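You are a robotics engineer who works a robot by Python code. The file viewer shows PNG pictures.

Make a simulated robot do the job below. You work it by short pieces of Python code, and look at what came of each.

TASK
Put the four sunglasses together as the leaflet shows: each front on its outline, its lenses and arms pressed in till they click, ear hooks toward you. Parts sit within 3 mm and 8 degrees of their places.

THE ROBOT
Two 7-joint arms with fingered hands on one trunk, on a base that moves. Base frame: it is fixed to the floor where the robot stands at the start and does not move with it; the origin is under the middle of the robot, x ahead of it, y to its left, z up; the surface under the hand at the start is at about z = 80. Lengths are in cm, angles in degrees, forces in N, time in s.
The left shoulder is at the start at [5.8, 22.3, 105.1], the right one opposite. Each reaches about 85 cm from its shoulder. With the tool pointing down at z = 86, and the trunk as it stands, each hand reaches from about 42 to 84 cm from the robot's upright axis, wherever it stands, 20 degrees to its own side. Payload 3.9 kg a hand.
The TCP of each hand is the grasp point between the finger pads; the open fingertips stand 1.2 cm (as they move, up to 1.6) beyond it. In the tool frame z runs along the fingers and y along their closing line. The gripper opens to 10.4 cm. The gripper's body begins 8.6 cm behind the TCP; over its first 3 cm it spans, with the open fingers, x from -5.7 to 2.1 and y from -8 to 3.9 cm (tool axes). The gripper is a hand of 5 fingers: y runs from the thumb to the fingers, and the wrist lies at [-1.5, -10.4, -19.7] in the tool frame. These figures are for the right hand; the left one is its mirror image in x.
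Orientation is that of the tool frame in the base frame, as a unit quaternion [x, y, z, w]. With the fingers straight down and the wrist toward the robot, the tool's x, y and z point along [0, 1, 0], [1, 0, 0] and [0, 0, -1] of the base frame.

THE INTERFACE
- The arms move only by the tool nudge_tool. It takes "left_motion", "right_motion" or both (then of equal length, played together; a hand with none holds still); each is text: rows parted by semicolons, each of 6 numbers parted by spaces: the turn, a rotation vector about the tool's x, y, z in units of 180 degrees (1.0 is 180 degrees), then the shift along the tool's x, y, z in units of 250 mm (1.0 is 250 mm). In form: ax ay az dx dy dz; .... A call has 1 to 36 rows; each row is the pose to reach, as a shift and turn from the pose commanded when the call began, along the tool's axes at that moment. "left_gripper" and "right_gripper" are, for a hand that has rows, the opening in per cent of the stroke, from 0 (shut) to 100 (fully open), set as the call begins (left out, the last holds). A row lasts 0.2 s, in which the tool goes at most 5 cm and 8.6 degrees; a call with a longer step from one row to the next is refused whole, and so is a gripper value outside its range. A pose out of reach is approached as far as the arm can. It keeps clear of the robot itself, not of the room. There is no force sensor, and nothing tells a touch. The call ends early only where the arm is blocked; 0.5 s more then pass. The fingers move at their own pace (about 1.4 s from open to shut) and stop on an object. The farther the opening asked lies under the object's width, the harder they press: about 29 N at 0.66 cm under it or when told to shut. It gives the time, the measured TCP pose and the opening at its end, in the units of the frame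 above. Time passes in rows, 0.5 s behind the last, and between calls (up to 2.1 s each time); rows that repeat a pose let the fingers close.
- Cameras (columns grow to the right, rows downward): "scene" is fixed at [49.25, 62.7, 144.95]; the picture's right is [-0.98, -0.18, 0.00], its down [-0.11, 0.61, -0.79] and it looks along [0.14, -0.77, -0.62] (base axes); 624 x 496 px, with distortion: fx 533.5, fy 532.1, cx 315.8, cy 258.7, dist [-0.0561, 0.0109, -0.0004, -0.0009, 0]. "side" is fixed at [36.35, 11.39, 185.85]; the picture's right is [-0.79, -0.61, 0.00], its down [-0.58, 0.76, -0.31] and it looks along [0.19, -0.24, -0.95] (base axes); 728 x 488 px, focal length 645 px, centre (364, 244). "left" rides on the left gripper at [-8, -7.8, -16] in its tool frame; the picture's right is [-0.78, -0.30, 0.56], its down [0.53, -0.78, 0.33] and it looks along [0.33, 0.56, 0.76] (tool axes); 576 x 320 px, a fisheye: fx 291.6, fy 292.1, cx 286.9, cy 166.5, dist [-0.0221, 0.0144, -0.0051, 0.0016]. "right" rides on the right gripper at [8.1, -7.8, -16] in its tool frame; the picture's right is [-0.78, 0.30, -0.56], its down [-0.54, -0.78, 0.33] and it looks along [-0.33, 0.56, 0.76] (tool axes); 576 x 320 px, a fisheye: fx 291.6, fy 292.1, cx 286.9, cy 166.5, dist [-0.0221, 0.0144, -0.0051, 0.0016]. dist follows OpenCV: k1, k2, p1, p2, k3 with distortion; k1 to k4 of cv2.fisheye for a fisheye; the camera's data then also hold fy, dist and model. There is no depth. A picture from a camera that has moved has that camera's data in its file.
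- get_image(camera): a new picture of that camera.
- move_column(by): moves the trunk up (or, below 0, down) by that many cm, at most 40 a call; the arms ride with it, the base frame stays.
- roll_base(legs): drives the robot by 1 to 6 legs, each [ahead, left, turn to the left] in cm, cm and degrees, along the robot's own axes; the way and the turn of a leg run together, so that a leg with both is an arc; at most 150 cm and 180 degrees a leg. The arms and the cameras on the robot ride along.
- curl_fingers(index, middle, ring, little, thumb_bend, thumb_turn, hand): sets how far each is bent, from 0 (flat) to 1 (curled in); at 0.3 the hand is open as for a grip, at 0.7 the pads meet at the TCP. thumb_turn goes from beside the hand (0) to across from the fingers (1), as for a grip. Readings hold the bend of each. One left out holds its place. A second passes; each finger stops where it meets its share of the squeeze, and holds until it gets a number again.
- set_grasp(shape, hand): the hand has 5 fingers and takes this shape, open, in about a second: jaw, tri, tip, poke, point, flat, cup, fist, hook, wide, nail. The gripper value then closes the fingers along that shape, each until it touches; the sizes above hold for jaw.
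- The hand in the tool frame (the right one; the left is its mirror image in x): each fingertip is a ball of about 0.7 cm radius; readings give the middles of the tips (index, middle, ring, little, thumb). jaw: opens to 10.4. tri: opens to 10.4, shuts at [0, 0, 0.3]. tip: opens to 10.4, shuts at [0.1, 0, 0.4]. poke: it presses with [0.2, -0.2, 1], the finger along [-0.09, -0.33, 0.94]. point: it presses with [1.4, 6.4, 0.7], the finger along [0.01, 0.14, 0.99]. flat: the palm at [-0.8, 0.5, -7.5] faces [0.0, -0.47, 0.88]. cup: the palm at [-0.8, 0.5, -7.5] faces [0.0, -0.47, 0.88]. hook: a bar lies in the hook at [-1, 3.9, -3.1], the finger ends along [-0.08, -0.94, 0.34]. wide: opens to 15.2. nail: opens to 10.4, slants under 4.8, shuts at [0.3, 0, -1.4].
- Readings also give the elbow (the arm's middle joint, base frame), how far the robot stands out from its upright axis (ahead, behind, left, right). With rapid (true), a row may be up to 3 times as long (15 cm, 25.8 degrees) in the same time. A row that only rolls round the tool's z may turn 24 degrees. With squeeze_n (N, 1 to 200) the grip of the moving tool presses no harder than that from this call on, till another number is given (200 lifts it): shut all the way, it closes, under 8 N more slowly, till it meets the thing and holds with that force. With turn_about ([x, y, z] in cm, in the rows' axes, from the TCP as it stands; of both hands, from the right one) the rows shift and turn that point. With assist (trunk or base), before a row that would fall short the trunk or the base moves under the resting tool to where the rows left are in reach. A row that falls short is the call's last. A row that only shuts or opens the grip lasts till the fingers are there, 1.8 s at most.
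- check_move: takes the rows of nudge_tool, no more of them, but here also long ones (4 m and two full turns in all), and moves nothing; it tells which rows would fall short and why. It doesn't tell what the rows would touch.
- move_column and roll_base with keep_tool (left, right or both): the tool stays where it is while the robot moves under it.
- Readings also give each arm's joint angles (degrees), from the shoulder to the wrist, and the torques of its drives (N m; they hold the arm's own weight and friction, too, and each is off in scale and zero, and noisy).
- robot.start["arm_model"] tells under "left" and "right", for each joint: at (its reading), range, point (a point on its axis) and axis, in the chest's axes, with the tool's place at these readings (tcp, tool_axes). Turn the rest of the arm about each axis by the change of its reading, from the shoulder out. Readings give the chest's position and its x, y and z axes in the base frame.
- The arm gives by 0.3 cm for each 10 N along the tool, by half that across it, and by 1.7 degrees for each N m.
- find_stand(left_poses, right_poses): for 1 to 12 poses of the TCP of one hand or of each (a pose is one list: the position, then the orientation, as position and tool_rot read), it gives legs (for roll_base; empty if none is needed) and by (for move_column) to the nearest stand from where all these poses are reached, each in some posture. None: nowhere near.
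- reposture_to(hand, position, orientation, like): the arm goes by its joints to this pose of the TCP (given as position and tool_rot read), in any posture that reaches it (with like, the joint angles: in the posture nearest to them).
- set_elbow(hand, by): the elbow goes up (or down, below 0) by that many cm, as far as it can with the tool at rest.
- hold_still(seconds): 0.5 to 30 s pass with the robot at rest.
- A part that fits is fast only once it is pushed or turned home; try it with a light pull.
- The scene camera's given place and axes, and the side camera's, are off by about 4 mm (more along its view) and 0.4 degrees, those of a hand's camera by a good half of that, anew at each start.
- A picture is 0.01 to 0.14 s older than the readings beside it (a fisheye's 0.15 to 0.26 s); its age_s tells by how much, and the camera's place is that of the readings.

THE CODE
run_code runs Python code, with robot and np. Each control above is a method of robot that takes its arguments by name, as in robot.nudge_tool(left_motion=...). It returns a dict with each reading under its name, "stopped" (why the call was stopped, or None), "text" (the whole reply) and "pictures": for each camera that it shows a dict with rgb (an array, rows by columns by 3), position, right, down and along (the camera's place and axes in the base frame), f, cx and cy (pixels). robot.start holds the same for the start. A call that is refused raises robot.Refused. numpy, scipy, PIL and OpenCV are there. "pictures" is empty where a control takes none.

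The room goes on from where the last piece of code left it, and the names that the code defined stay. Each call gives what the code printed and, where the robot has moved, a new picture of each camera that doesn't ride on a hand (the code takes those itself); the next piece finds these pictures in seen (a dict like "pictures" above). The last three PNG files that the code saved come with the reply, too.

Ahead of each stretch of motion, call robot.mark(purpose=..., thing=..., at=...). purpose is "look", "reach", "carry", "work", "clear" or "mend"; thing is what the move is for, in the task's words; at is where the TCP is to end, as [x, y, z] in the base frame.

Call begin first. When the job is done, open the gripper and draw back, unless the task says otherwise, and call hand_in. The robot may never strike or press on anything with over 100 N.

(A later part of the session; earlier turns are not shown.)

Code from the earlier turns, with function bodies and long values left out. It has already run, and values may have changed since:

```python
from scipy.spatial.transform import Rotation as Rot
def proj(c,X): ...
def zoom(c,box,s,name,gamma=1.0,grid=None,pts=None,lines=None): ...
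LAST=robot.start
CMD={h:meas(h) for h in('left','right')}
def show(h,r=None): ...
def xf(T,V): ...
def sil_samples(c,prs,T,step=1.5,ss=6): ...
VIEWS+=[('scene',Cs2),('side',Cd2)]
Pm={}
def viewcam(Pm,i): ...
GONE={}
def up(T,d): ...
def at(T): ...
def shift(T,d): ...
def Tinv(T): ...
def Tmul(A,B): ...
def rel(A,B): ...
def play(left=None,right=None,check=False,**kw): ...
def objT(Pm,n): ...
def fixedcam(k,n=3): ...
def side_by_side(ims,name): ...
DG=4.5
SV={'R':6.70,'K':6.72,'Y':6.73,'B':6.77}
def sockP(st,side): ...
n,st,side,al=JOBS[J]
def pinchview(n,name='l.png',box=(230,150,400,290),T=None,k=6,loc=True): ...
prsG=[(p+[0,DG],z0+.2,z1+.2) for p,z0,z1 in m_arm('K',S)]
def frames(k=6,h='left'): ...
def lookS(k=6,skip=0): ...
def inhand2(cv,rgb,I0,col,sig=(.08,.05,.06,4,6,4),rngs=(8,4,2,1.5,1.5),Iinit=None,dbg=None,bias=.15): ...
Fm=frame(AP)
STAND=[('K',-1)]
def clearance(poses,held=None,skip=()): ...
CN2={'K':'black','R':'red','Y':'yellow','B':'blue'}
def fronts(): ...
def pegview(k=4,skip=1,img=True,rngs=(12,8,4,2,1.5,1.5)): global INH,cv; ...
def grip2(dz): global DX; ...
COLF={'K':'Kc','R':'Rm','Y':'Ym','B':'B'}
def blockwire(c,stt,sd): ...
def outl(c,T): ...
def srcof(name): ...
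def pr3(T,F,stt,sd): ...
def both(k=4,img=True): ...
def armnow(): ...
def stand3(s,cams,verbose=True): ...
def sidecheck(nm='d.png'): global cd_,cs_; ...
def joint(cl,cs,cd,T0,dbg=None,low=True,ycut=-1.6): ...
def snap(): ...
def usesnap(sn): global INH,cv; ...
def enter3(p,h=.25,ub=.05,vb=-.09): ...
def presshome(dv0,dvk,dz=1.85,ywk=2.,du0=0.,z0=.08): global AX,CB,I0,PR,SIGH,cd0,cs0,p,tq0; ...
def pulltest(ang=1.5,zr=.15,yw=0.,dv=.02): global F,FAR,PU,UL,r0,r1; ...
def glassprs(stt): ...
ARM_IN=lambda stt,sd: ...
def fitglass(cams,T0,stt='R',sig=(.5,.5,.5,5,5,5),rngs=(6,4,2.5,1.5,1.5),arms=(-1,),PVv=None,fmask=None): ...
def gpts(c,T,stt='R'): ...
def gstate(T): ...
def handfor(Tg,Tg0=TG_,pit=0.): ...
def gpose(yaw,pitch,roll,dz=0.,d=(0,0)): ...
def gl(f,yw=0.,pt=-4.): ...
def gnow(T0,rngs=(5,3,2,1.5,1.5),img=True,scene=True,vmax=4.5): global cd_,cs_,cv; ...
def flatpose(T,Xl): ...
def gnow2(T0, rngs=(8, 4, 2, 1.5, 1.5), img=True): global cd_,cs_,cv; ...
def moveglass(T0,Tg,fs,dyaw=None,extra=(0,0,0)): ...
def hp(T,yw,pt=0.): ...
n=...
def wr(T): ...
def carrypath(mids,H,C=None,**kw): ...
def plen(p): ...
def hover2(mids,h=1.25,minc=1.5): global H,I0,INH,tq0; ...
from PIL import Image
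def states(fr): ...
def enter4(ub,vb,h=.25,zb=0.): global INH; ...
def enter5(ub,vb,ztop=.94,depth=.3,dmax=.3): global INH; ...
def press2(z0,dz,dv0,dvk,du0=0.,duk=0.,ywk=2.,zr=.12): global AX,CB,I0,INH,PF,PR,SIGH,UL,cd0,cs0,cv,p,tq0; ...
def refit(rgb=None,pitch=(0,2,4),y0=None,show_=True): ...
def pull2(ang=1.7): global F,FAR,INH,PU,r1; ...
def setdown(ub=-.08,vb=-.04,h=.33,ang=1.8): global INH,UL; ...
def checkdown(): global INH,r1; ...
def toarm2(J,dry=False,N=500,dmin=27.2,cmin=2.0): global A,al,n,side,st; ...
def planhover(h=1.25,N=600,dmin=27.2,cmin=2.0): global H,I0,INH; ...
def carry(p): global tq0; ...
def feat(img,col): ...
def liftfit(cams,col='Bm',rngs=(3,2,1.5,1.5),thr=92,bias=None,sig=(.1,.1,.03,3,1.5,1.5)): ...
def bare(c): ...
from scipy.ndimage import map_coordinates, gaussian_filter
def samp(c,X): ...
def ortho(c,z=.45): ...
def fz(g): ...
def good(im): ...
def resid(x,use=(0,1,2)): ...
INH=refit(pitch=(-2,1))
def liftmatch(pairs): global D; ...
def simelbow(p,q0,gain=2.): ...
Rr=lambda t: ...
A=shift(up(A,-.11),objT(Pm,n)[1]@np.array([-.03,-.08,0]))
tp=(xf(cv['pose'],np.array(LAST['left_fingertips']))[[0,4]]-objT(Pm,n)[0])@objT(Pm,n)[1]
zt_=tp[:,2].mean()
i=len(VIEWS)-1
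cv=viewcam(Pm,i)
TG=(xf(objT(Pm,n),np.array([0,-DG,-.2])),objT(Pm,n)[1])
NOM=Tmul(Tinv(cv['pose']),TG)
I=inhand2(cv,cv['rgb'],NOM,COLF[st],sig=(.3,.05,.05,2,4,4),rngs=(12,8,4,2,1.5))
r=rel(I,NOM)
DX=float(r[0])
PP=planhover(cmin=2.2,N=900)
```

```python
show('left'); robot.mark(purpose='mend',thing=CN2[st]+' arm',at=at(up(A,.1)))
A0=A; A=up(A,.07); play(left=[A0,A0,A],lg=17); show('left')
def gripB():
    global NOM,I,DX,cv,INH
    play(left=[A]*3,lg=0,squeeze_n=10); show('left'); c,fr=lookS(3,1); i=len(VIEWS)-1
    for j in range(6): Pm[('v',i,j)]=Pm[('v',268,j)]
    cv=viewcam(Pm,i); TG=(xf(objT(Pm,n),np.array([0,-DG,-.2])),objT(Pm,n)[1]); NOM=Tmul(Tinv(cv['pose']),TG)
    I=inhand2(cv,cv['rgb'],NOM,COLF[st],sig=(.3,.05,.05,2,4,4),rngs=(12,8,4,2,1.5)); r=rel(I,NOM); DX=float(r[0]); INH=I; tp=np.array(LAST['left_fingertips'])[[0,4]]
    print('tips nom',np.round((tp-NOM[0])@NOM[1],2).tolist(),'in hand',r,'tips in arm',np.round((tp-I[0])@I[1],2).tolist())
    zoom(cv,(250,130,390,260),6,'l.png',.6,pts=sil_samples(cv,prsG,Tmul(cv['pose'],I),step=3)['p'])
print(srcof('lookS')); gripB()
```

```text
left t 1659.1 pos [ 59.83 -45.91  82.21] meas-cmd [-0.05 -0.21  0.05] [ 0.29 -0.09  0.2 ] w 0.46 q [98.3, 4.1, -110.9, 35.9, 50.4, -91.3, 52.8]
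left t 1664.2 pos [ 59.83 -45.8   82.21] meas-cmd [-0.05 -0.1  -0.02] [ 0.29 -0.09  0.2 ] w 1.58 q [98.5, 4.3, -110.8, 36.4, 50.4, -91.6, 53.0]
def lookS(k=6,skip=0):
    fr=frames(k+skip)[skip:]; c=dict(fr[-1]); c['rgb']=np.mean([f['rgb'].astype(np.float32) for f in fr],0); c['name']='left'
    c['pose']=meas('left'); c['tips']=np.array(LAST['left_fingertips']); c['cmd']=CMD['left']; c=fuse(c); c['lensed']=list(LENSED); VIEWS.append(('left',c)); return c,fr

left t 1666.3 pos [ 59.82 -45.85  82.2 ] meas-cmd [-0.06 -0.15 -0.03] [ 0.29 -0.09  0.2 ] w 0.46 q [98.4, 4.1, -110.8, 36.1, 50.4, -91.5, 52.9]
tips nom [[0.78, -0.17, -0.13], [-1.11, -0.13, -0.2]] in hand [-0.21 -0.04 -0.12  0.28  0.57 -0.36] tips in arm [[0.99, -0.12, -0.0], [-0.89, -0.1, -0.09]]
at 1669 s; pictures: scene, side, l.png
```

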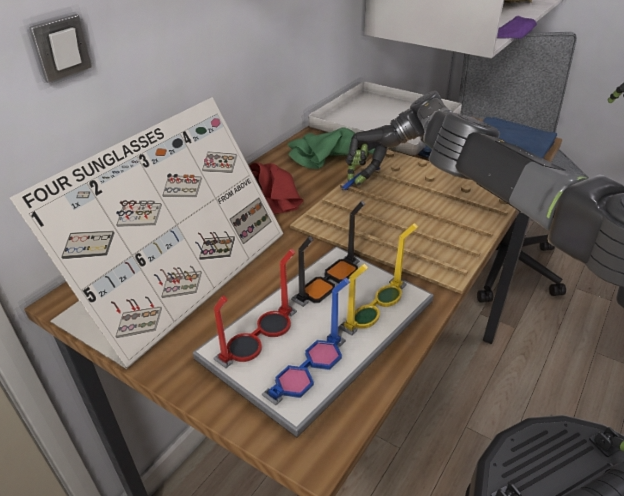

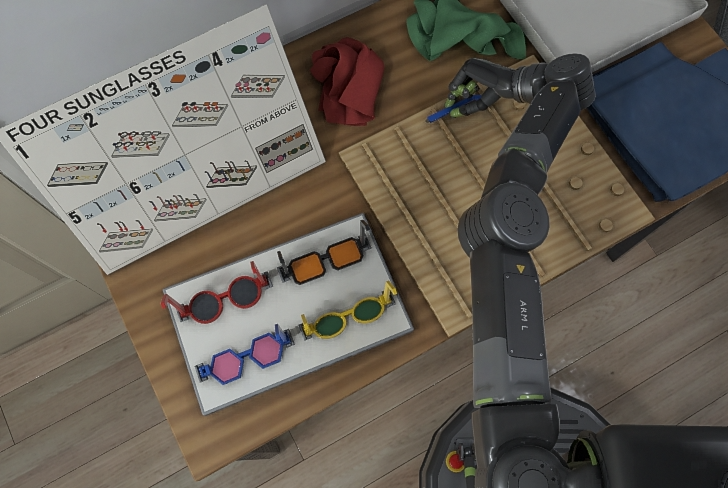

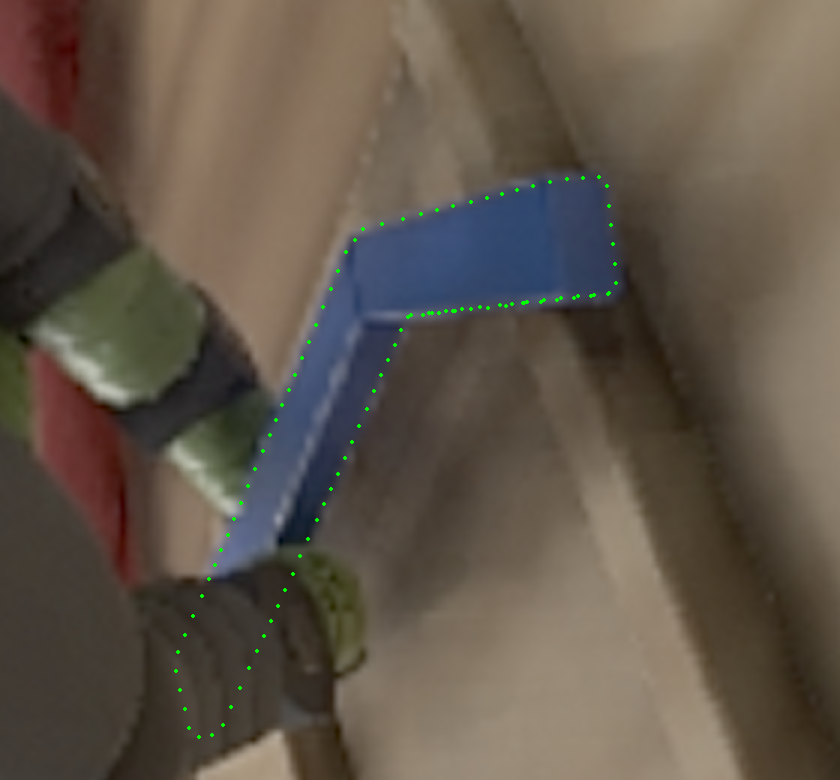

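```python
NOM=Tmul(NOM,(np.array([0,0,-.06]),np.eye(3))); GONE[n]=269
cs_=fixedcam('scene',6); cd_=fixedcam('side',6)
for s in STAND: stand3(s,[cs_,cd_])
F=objT(Pm,'FB'); g1,g2=np.meshgrid(np.arange(1.3,-1.3,-.01),np.arange(1.3,-1.3,-.01),indexing='ij'); ims=[]
from PIL import ImageDraw
for c in(cs_,cd_):
    X=xf(F,np.c_[.61+g1.ravel(),SV['B']+g2.ravel(),np.full(g1.size,.94)]); q=proj(c,X); g=np.asarray(c['rgb'],float)
    im=np.stack([map_coordinates(g[...,k],[q[:,1],q[:,0]],order=3) for k in range(3)],1).reshape(*g1.shape,3)
    L=im.mean(-1); m=(abs(g1)<.55)&(abs(g2)<.45); w=np.clip(np.percentile(L[m],55)-L,0,None)*m; print(c['name'],'dark centre u,v',round((w*g1).sum()/w.sum(),3),round((w*g2).sum()/w.sum(),3),'view dir',np.round(F[1].T@(sockP('B',1)-c['position'])/(c['position'][2]-82.8),2))
    I_=Image.fromarray(np.clip(im*1.6,0,255).astype(np.uint8)).resize((650,650),Image.BICUBIC); d=ImageDraw.Draw(I_); d.rectangle([325-.21*250,325-.34*250,325+.21*250,325+.34*250],outline=(255,255,0)); ims.append(I_)
side_by_side(ims,'s.png')
```

```text
('K', -1) z 0.35 +- 0.04 shift [-0.05 -0.  ] tilt [-0.3   0.91  0.33]
('K', 1) z 0.31 +- 0.04 shift [-0.02  0.  ] tilt [-0.03  2.27  0.2 ]
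('R', -1) z 0.28 +- 0.04 shift [-0.01  0.03] tilt [ 0.24 -0.36  0.07]
('R', 1) z 0.23 +- 0.04 shift [0.04 0.05] tilt [-0.11  0.93  0.48]
('Y', -1) z 0.26 +- 0.03 shift [0.01 0.03] tilt [-0.41  0.95  0.02]
('Y', 1) z 0.29 +- 0.03 shift [-0.02  0.02] tilt [-0.88  0.47  0.29]
('B', -1) z 0.29 +- 0.03 shift [ 0.03 -0.02] tilt [-0.71  3.21 -0.02]
scene dark centre u,v -0.024 -0.043 view dir [ 0.57 -0.52 -1.  ]
side dark centre u,v -0.011 -0.037 view dir [ 0.2   0.17 -1.  ]
at 1677 s; pictures: s.png
```

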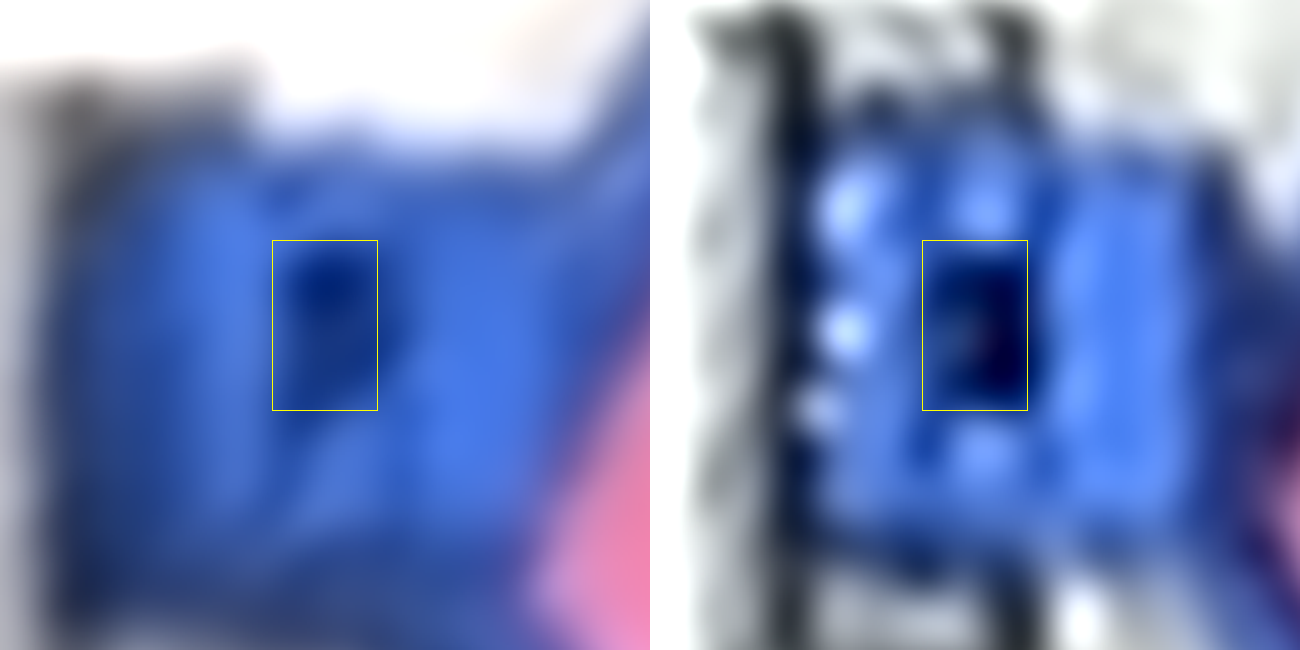

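```python
PP=planhover(cmin=2.4,N=900); I0=Tmul(NOM,(np.array([DX,-.04,-.05]),Rot.from_rotvec(np.radians([0,-.5,0])).as_matrix())); INH=I0
carry(PP); p=both(6); ss=states(frames(4))
```

```text
29 rows, clearance (2.6, 19) wrist 31.7 [[2.86, -20.95, 103.93, 0.35], [-3.99, 11.3, 98.22, 0.9]]
left t 1685.8 pos [64.14 16.72 88.76] meas-cmd [ 0.08 -0.16 -0.1 ] [ 0.1  -0.21 -0.04] w 0.46 q [146.1, 128.1, -93.4, 72.7, 106.8, -93.4, -6.8]
elbow [-37.1  11.3  91.5]
n 415 mad 0.224 step 0.001
view 271 [ 0.02  0.   -0.04  0.05  0.01 -0.02] true-cmd [ 0.06 -0.13 -0.13  0.2  -0.2  -0.03]
hook [177.2, 172.4, 172.1, 172.0, 172.1, 172.1] inh [-0.19 -0.09 -0.05  0.35  1.97 -1.58] PEG u,v / shoulder z [0.25 0.02 1.22] tilt [ 0.9   3.5  -1.65] F [-0. -0. -0.]
new [0.25 0.03 1.2 ] [ 0.86  3.23 -1.53] front [ 0.   -0.04 -0.  ]
170.0 4 inh [-0.24 -0.09 -0.07  0.36 -0.23 -0.73] left [0.13 0.01 1.22] [ 0.93  1.3  -0.81] new [0.14 0.01 1.24] [ 0.74  1.3  -0.89] 0.2
at 1693 s; pictures: scene, side, l.png
```

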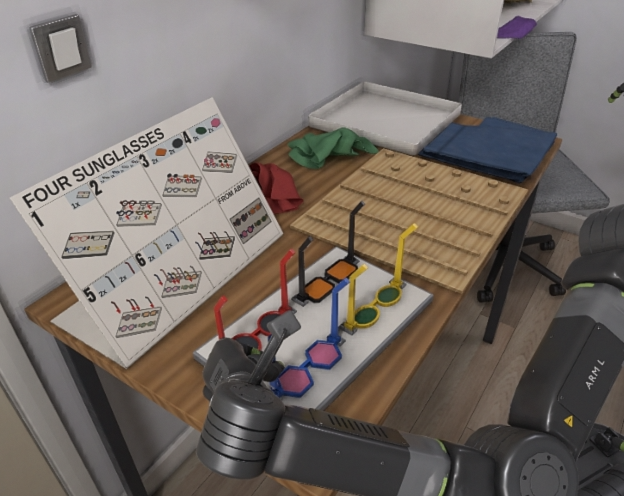

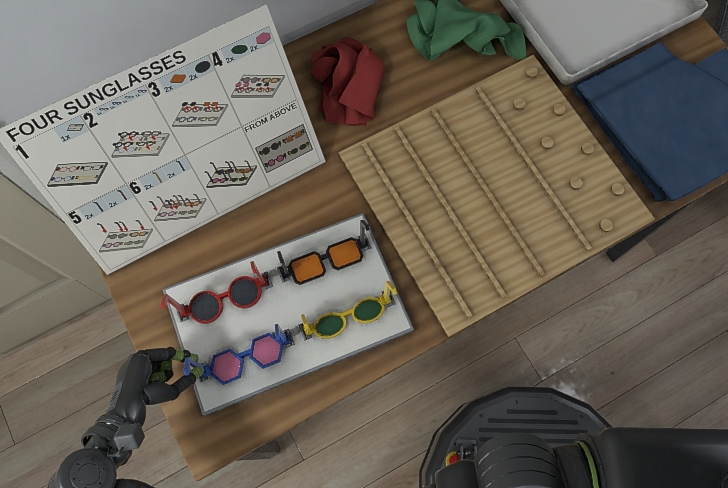

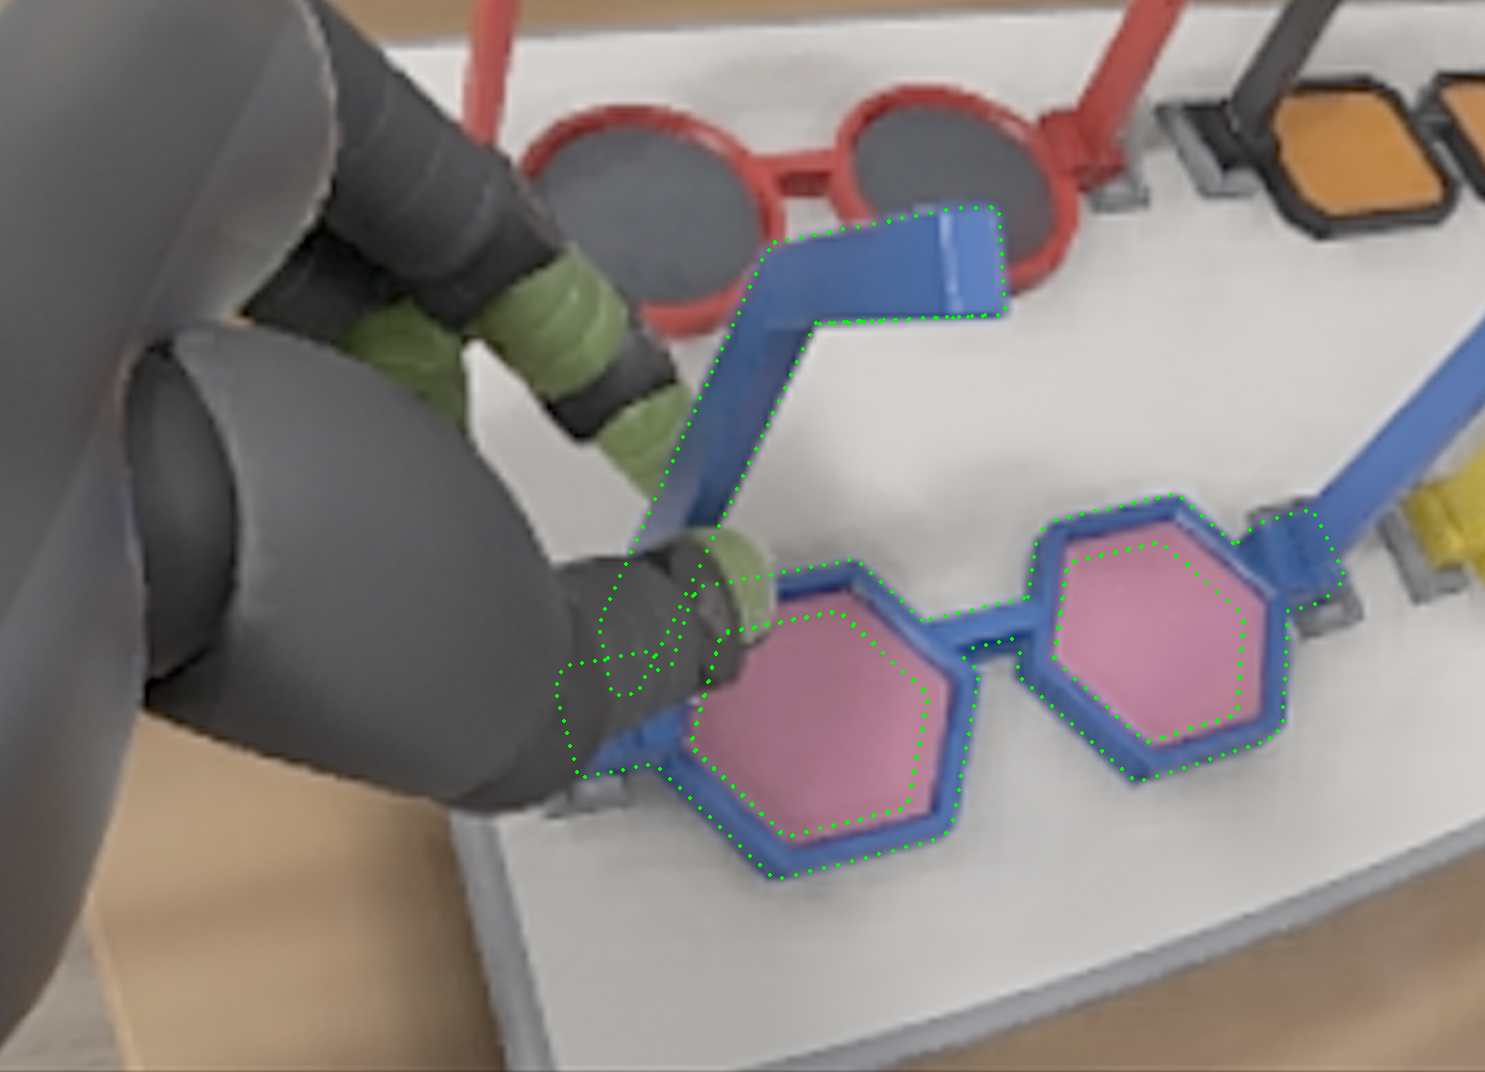

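```python
sn=snap(); Tj=joint(*sn,dbg='s.png',low=False); ss=states([{'rgb':sn[0]['rgb']}])
c=sn[2]; q=proj(c,sockP(st,side)[None])[0]; x,y=int(q[0]),int(q[1]); a=zoom(c,(x-24,y-20,x+12,y+14),18,None,.7,lines=blockwire(c,st,side)+outl(c,sn[3])); b=zoom(c,(x-24,y-20,x+12,y+14),18,None,.7); side_by_side([a,b],'l.png')
```

```text
hook [166.9 166.9 166.9] left only [ 0.08 -0.01  1.2 ] [0.63 1.25 0.13]
joint [0.12 0.02 1.05] [0.93 1.75 0.56] {'lx': 0.03, 'ly': 0.01, 'lz': -0.09, 'sx': -0.01, 'sy': 0.06, 'dx': -0.08, 'dy': -0.11, 'bs': -0.04, 'bd': 0.03, 'bl': 0.12} [178, 24, 75] [0.24, 0.16, 0.2]
166.9 1 inh [-0.21 -0.06 -0.07  0.06 -0.29  0.21] left [ 0.08 -0.02  1.19] [0.63 1.24 0.14] new [-0.    0.07  1.18] [0.98 1.83 0.62] 0.23
at 1703 s; pictures: s.png, l.png
```

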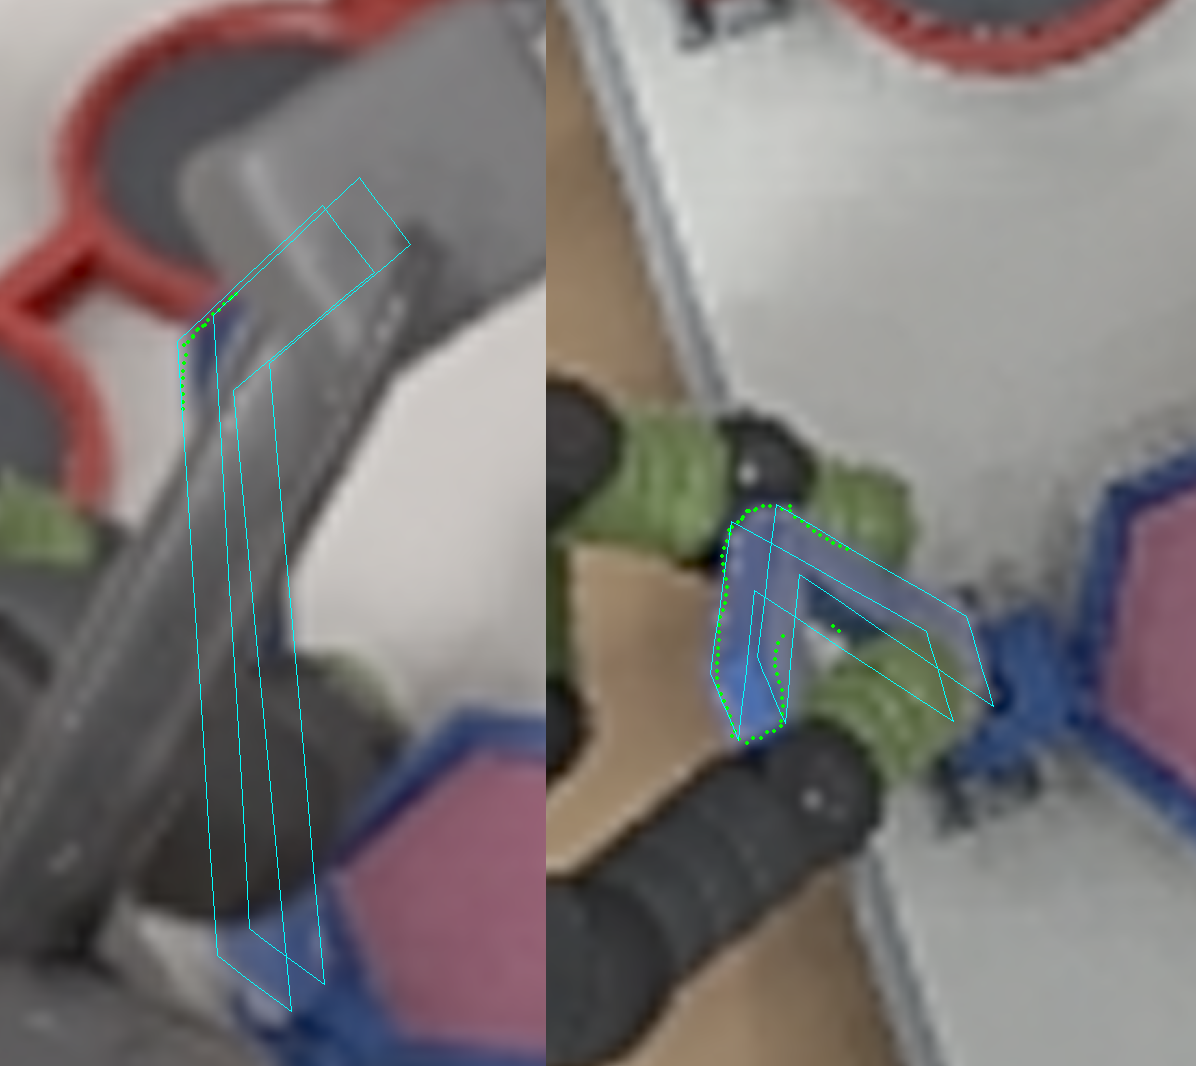

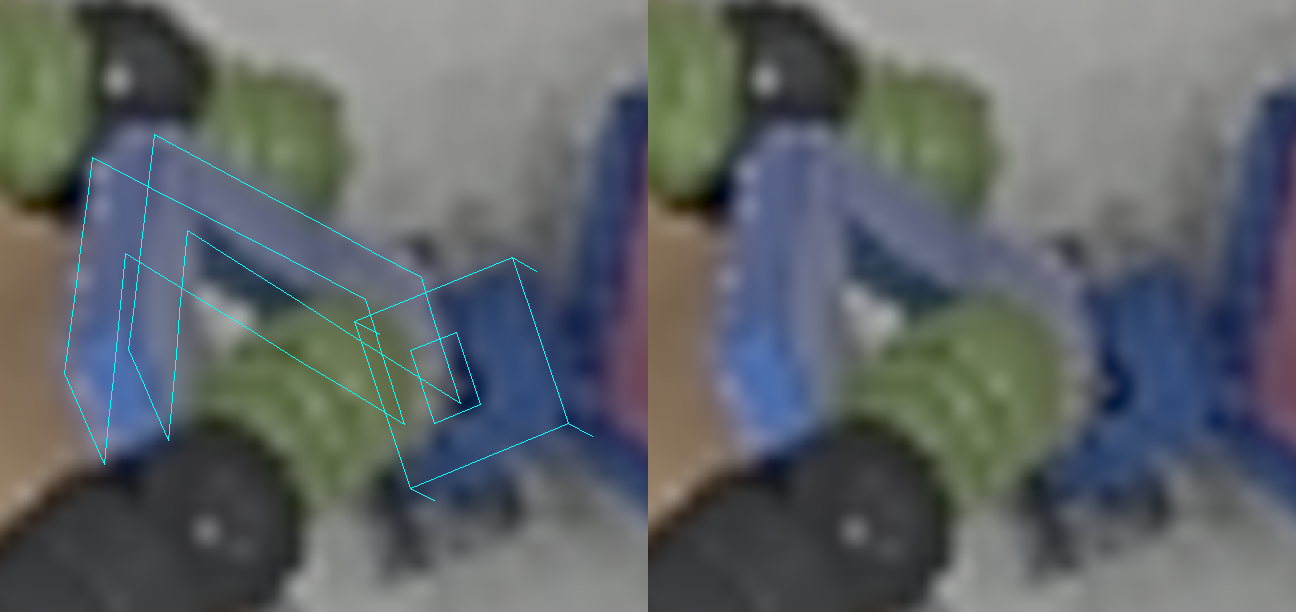

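```python
INH=Tmul(Tinv(cv['pose']),sn[3]); tq0=np.array(LAST['left_joint torques'])
if enter5(.01,-.125,ztop=.94,depth=.38,dmax=.3): p=pegview(3); print('tips',np.round((np.array(LAST['left_fingertips'])[[0,4]]-INH[0])@INH[1],2).tolist())
```

```text
hook 171.2 1 peg [0.19 0.04 1.19] shift -0.18 -0.16
left t 1707.4 pos [63.9  16.69 88.43] meas-cmd [ 0.08 -0.14  0.2 ] [ 0.06 -0.36  0.02] w 0.37 q [146.2, 128.6, -93.9, 72.8, 106.9, -93.1, -7.3]
n 449 mad 0.234 step 0.003
view 272 [ 0.05  0.08 -0.01  0.01 -0.02 -0.03] true-cmd [ 0.12 -0.09  0.15  0.05 -0.45 -0.  ]
hook [164.8, 164.8, 164.8] inh [-0.19 -0.11 -0.12 -0.47 -1.74  0.6 ] PEG u,v / shoulder z [-0.06 -0.21  0.89] tilt [ 0.11 -0.24  0.24] F [-0.3  1.1  5.2]
tips [[0.94, -0.06, -0.03], [-1.04, -0.13, 0.0]]
at 1710 s; pictures: scene, side, l.png
```

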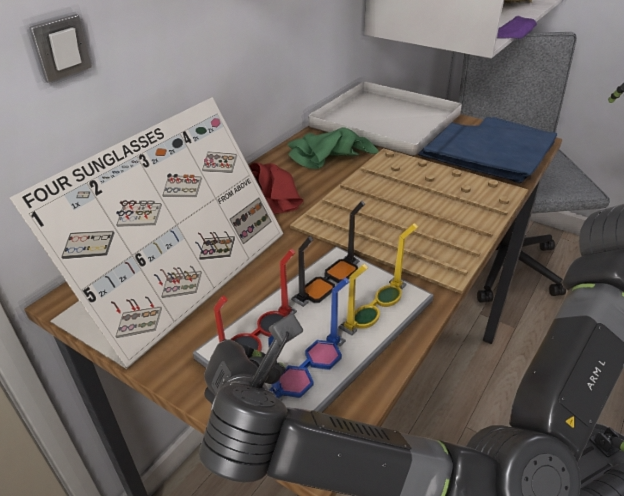

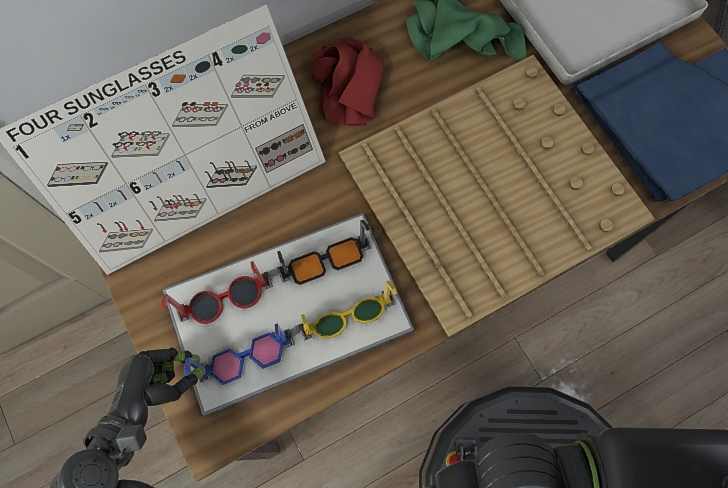

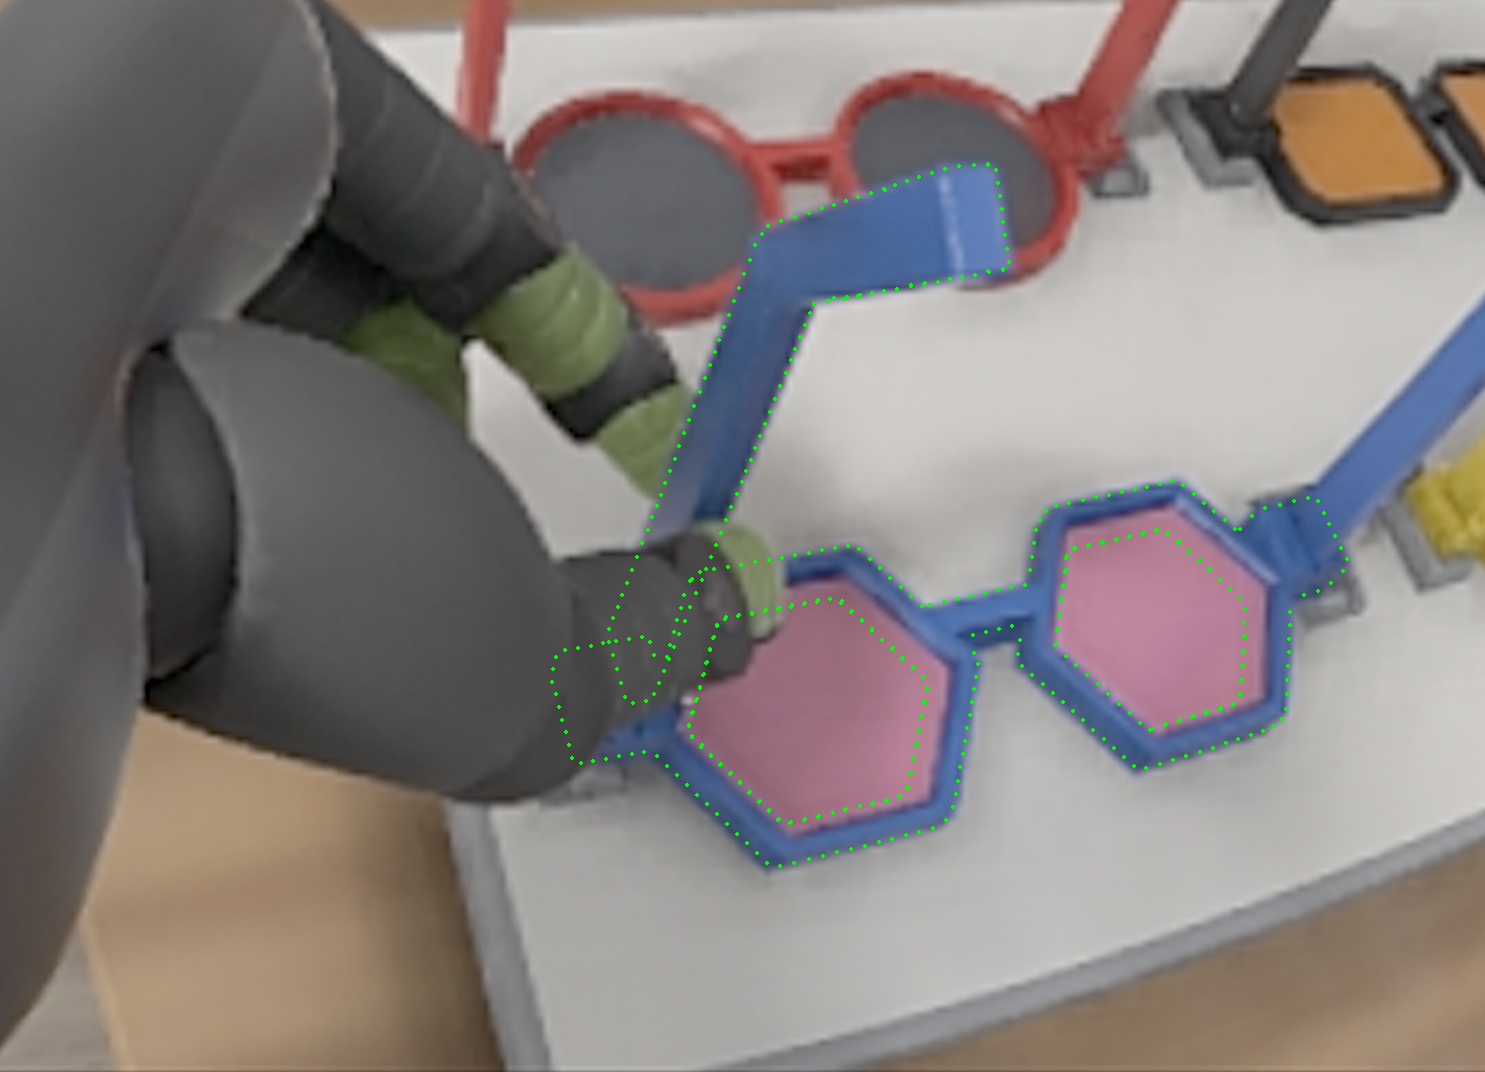

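```python
sn=snap()
robot.mark(purpose='mend',thing=CN2[st]+' arm',at=at(up(CMD['left'],.55)))
C0=CMD['left']; play(left=[shift(C0,Fm@np.array([.02*f,.05*f*f,.58*f])) for f in(.6,1,1)]); show('left')
Tj=joint(*sn,low=True); ims=[]
for c in(sn[1],sn[2]):
    q=proj(c,sockP(st,side)[None])[0]; x,y=int(q[0]),int(q[1]); ims+=[zoom(c,(x-11,y-16,x+11,y+10),17,None,.6,lines=blockwire(c,st,side)+outl(c,sn[3])),zoom(c,(x-11,y-16,x+11,y+10),17,None,.6)]
side_by_side(ims,'s.png'); p=both(4)
```

```text
hook [165.8 165.8 165.8] left only [-0.03 -0.23  0.9 ] [-0.36  0.1  -0.05]
left t 1716.5 pos [63.93 16.8  88.79] meas-cmd [ 0.06 -0.07 -0.02] [ 0.2  -0.09  0.07] w 0.38 q [145.8, 128.4, -93.2, 73.1, 107.0, -93.5, -6.7]
joint [ 0.02 -0.19  0.8 ] [-0.13  0.83  0.28] {'lx': 0.04, 'ly': 0.02, 'lz': -0.05, 'sx': -0.02, 'sy': 0.03, 'dx': -0.11, 'dy': -0.13, 'bs': -0.0, 'bd': 0.1, 'bl': 0.18} [167, 31, 4, 78] [0.2, 0.1, 0.25, 0.2]
n 419 mad 0.216 step 0.002
view 273 [-0.01  0.06 -0.03  0.05 -0.03 -0.07] true-cmd [ 0.03 -0.01 -0.08  0.23 -0.2   0.  ]
hook [184.4, 172.5, 172.5, 172.5] inh [-0.21 -0.05 -0.05  0.49  1.92 -1.39] PEG u,v / shoulder z [-0.03  0.02  1.18] tilt [ 1.08  3.42 -1.44] F [ 0.1 -0.8 -0.6]
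new [-0.16  0.13  1.21] [ 1.3   3.38 -0.97] front [ 0.01 -0.06 -0.  ]
at 1720 s; pictures: scene, side, s.png, l.png
```

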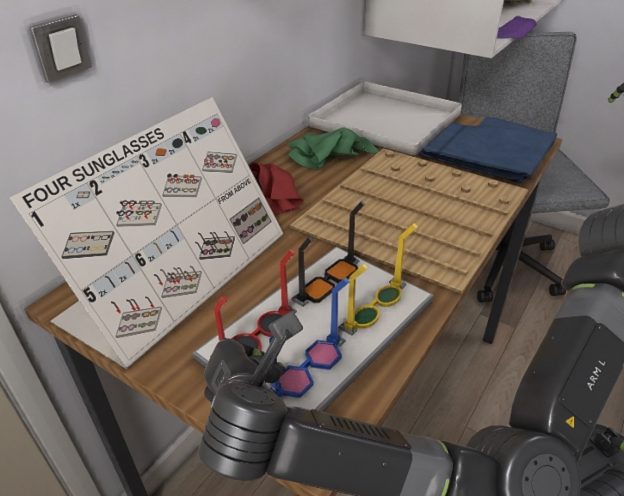

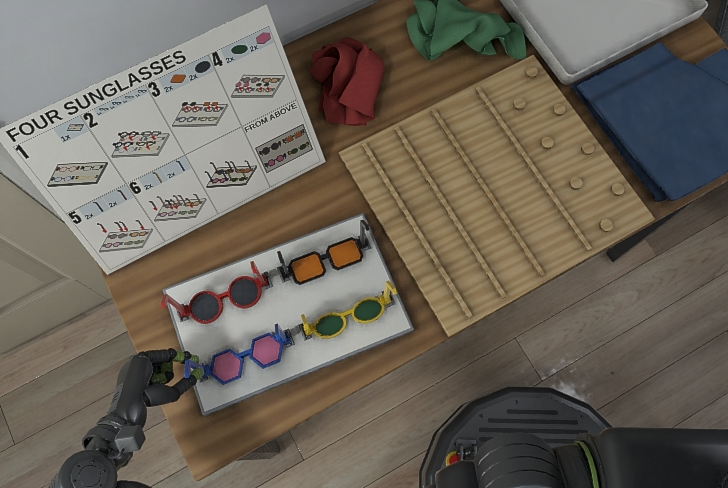

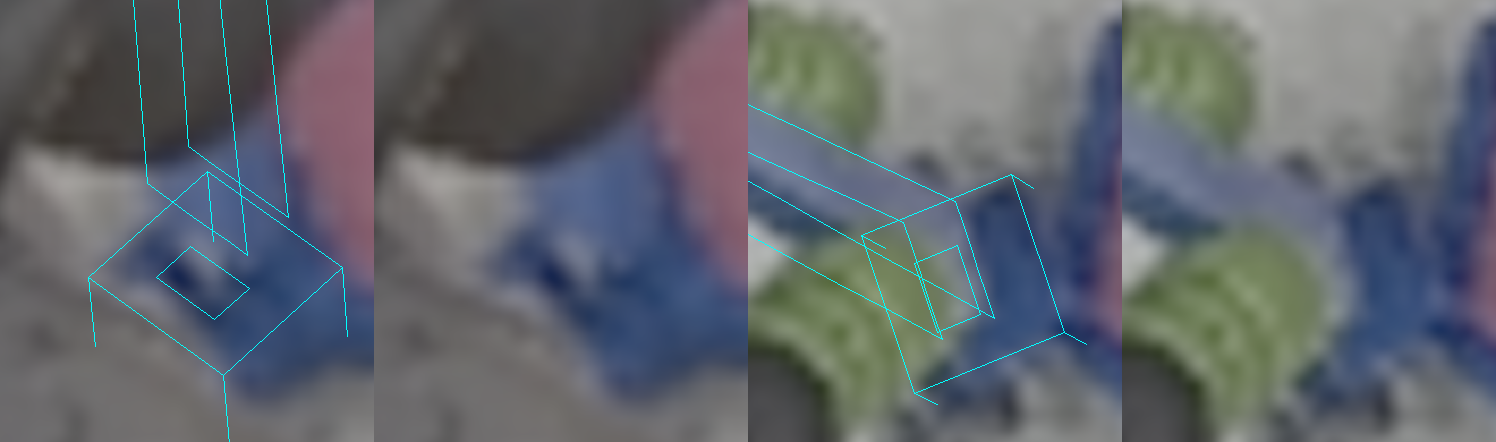

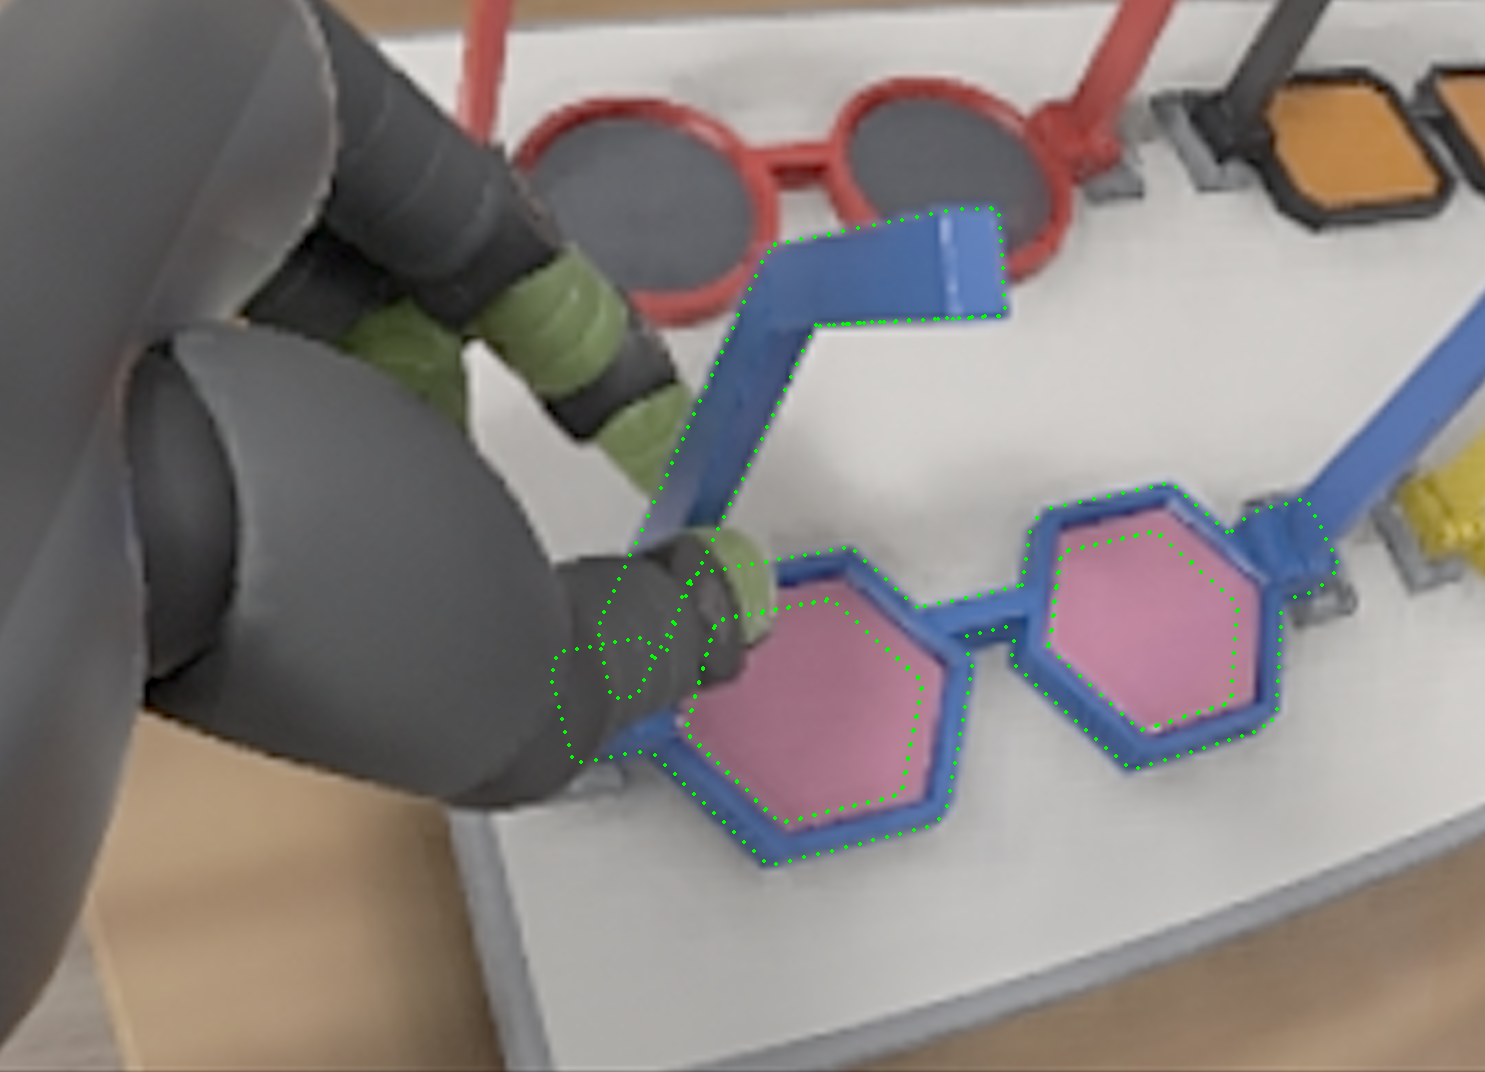

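```python
tq0=np.array(LAST['left_joint torques'])
if enter5(.02,-.10,ztop=.92,depth=.36,dmax=.2): p=pegview(3); print('tips',np.round((np.array(LAST['left_fingertips'])[[0,4]]-INH[0])@INH[1],2).tolist())
```

```text
hook 172.5 0 peg [-0.02  0.01  1.19] shift 0.04 -0.11
left t 1724.4 pos [63.94 16.73 88.08] meas-cmd [ 0.09 -0.02 -0.1 ] [ 0.15 -0.3  -0.01] w 0.43 q [146.1, 128.9, -94.1, 73.1, 106.9, -92.9, -7.3]
n 452 mad 0.238 step 0.004
view 274 [-0.07  0.05 -0.06  0.02  0.01  0.01] true-cmd [ 0.04  0.   -0.08  0.18 -0.25 -0.03]
hook [168.3, 168.4, 168.3] inh [-0.18 -0.1  -0.08  0.17  0.47 -0.68] PEG u,v / shoulder z [-0.01 -0.14  0.59] tilt [ 0.74  2.01 -0.79] F [-0.1  2.6  1. ]
tips [[0.93, -0.06, -0.02], [-0.94, 0.04, 0.03]]
at 1727 s; pictures: scene, side, l.png
```

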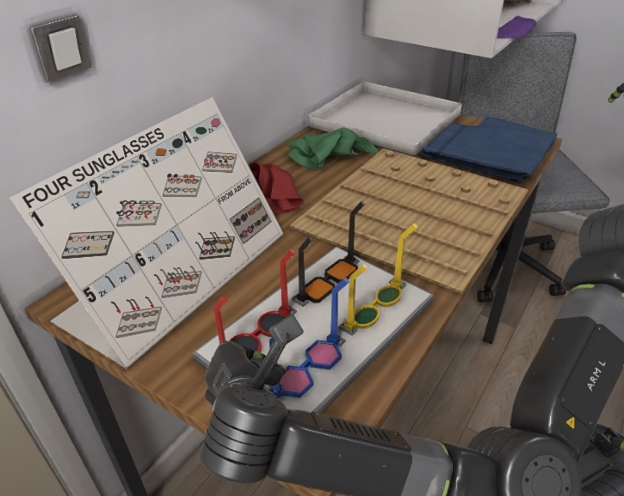

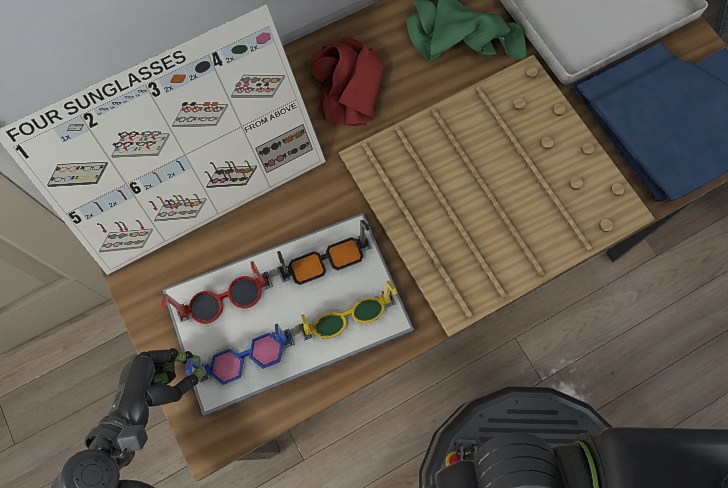

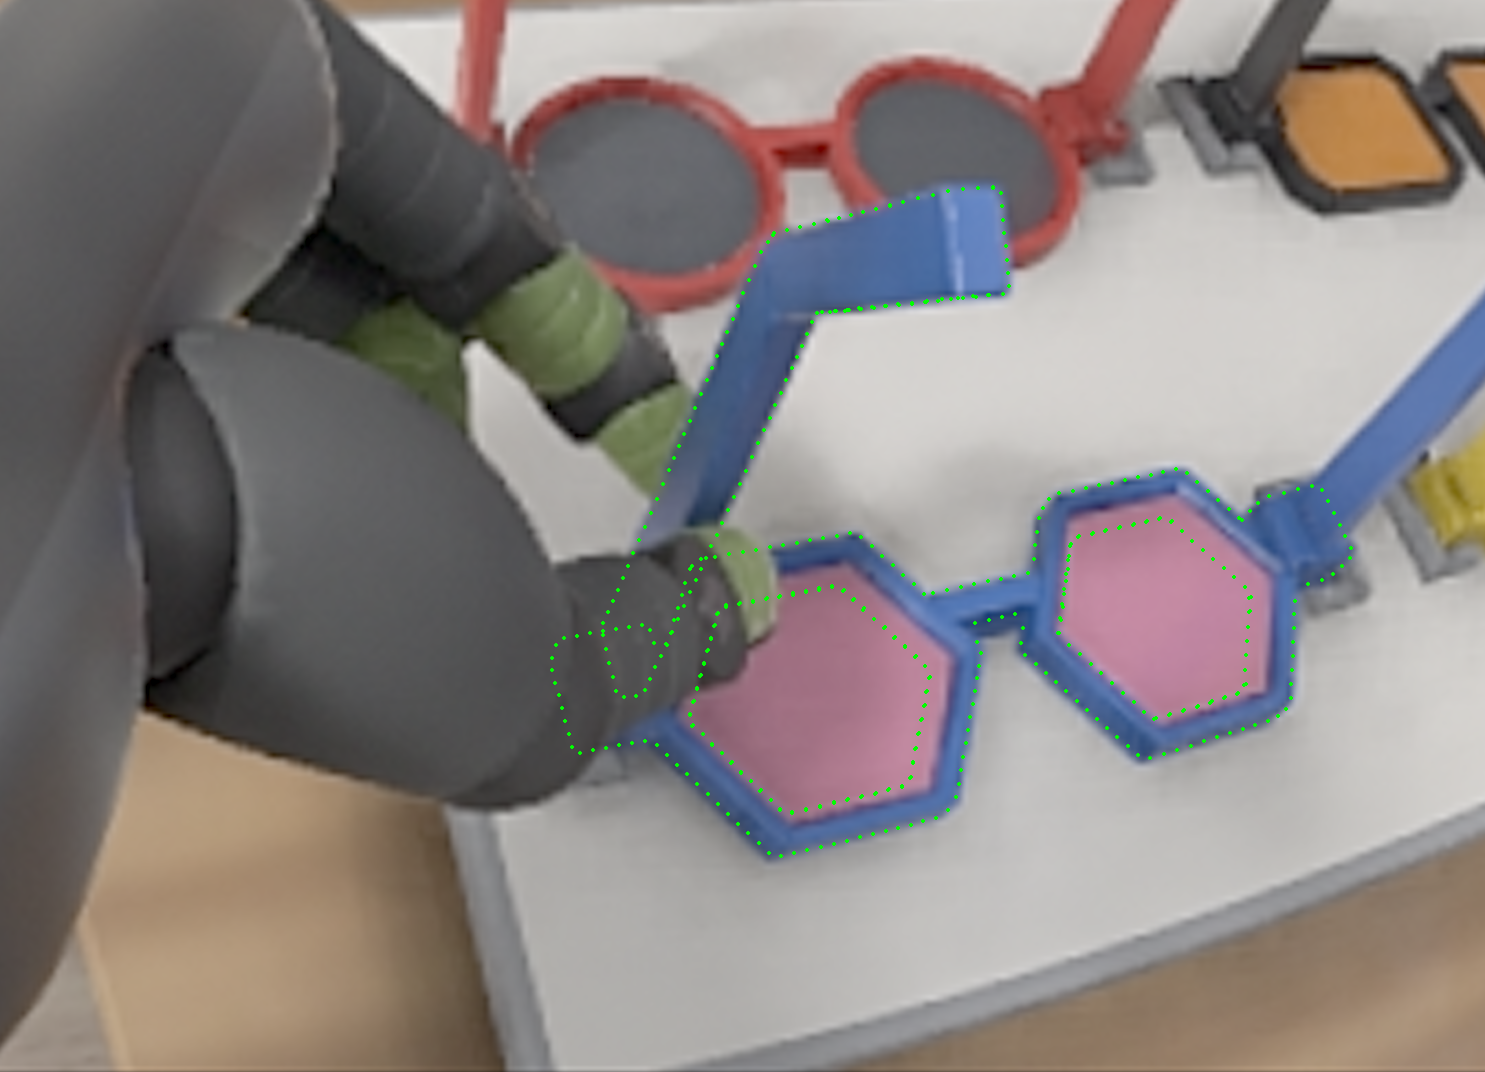

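```python
press2(.26,1.58,.03,.12,.03,.06); INH=refit(pitch=(-2,0,2)); print('tips',np.round((np.array(LAST['left_fingertips'])[[0,4]]-INH[0])@INH[1],2).tolist())
```

```text
left t 1732.7 pos [63.94 16.82 87.58] meas-cmd [-0.05 -0.03  1.24] [-0.6  -0.82 -0.17] w 0.32 q [146.6, 130.7, -94.6, 74.2, 106.4, -90.1, -6.7]
press force [ 0.3  1.5 23.4]
left t 1734.8 pos [64.04 16.77 87.82] meas-cmd [ 0.14 -0.01  0.02] [0.   0.03 0.06] w 0.44 q [145.9, 128.8, -94.6, 72.3, 107.4, -92.6, -7.9]
n 454 mad 0.234 step 0.002
view 275 [-0.03  0.04  0.01 -0.02 -0.08 -0.05] true-cmd [ 0.05  0.06  0.03 -0.08 -0.09  0.03]
hook [154.5, 154.7, 155.5] inh [-0.12 -0.06 -0.11 -1.1   1.73 -0.15] PEG u,v / shoulder z [ 0.01 -0.19  0.29] tilt [-0.82  3.2  -0.26] F [1.6 0.4 1.7]
tips [[0.89, -0.19, -0.08], [-0.91, -0.12, 0.03]]
-2 inh [-0.12 -0.06 -0.11 -1.13  1.71 -0.17] [ 0.01 -0.2   0.29] [-0.85  3.18 -0.27] new [-0.01 -0.17  0.35] [-1.04  3.1  -0.45] 0.29 184
0 inh [-0.12 -0.07 -0.11 -1.13  1.76 -0.2 ] [ 0.01 -0.19  0.3 ] [-0.85  3.23 -0.3 ] new [-0.02 -0.17  0.35] [-1.04  2.99 -0.4 ] 0.29 190
2 inh [-0.12 -0.08 -0.11 -1.14  1.8  -0.22] [ 0.01 -0.19  0.3 ] [-0.86  3.27 -0.32] new [-0.01 -0.17  0.35] [-1.03  3.09 -0.44] 0.28 182
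tips [[0.9, -0.17, -0.08], [-0.9, -0.11, 0.03]]
at 1741 s; pictures: scene, side, s.png, l.png
```

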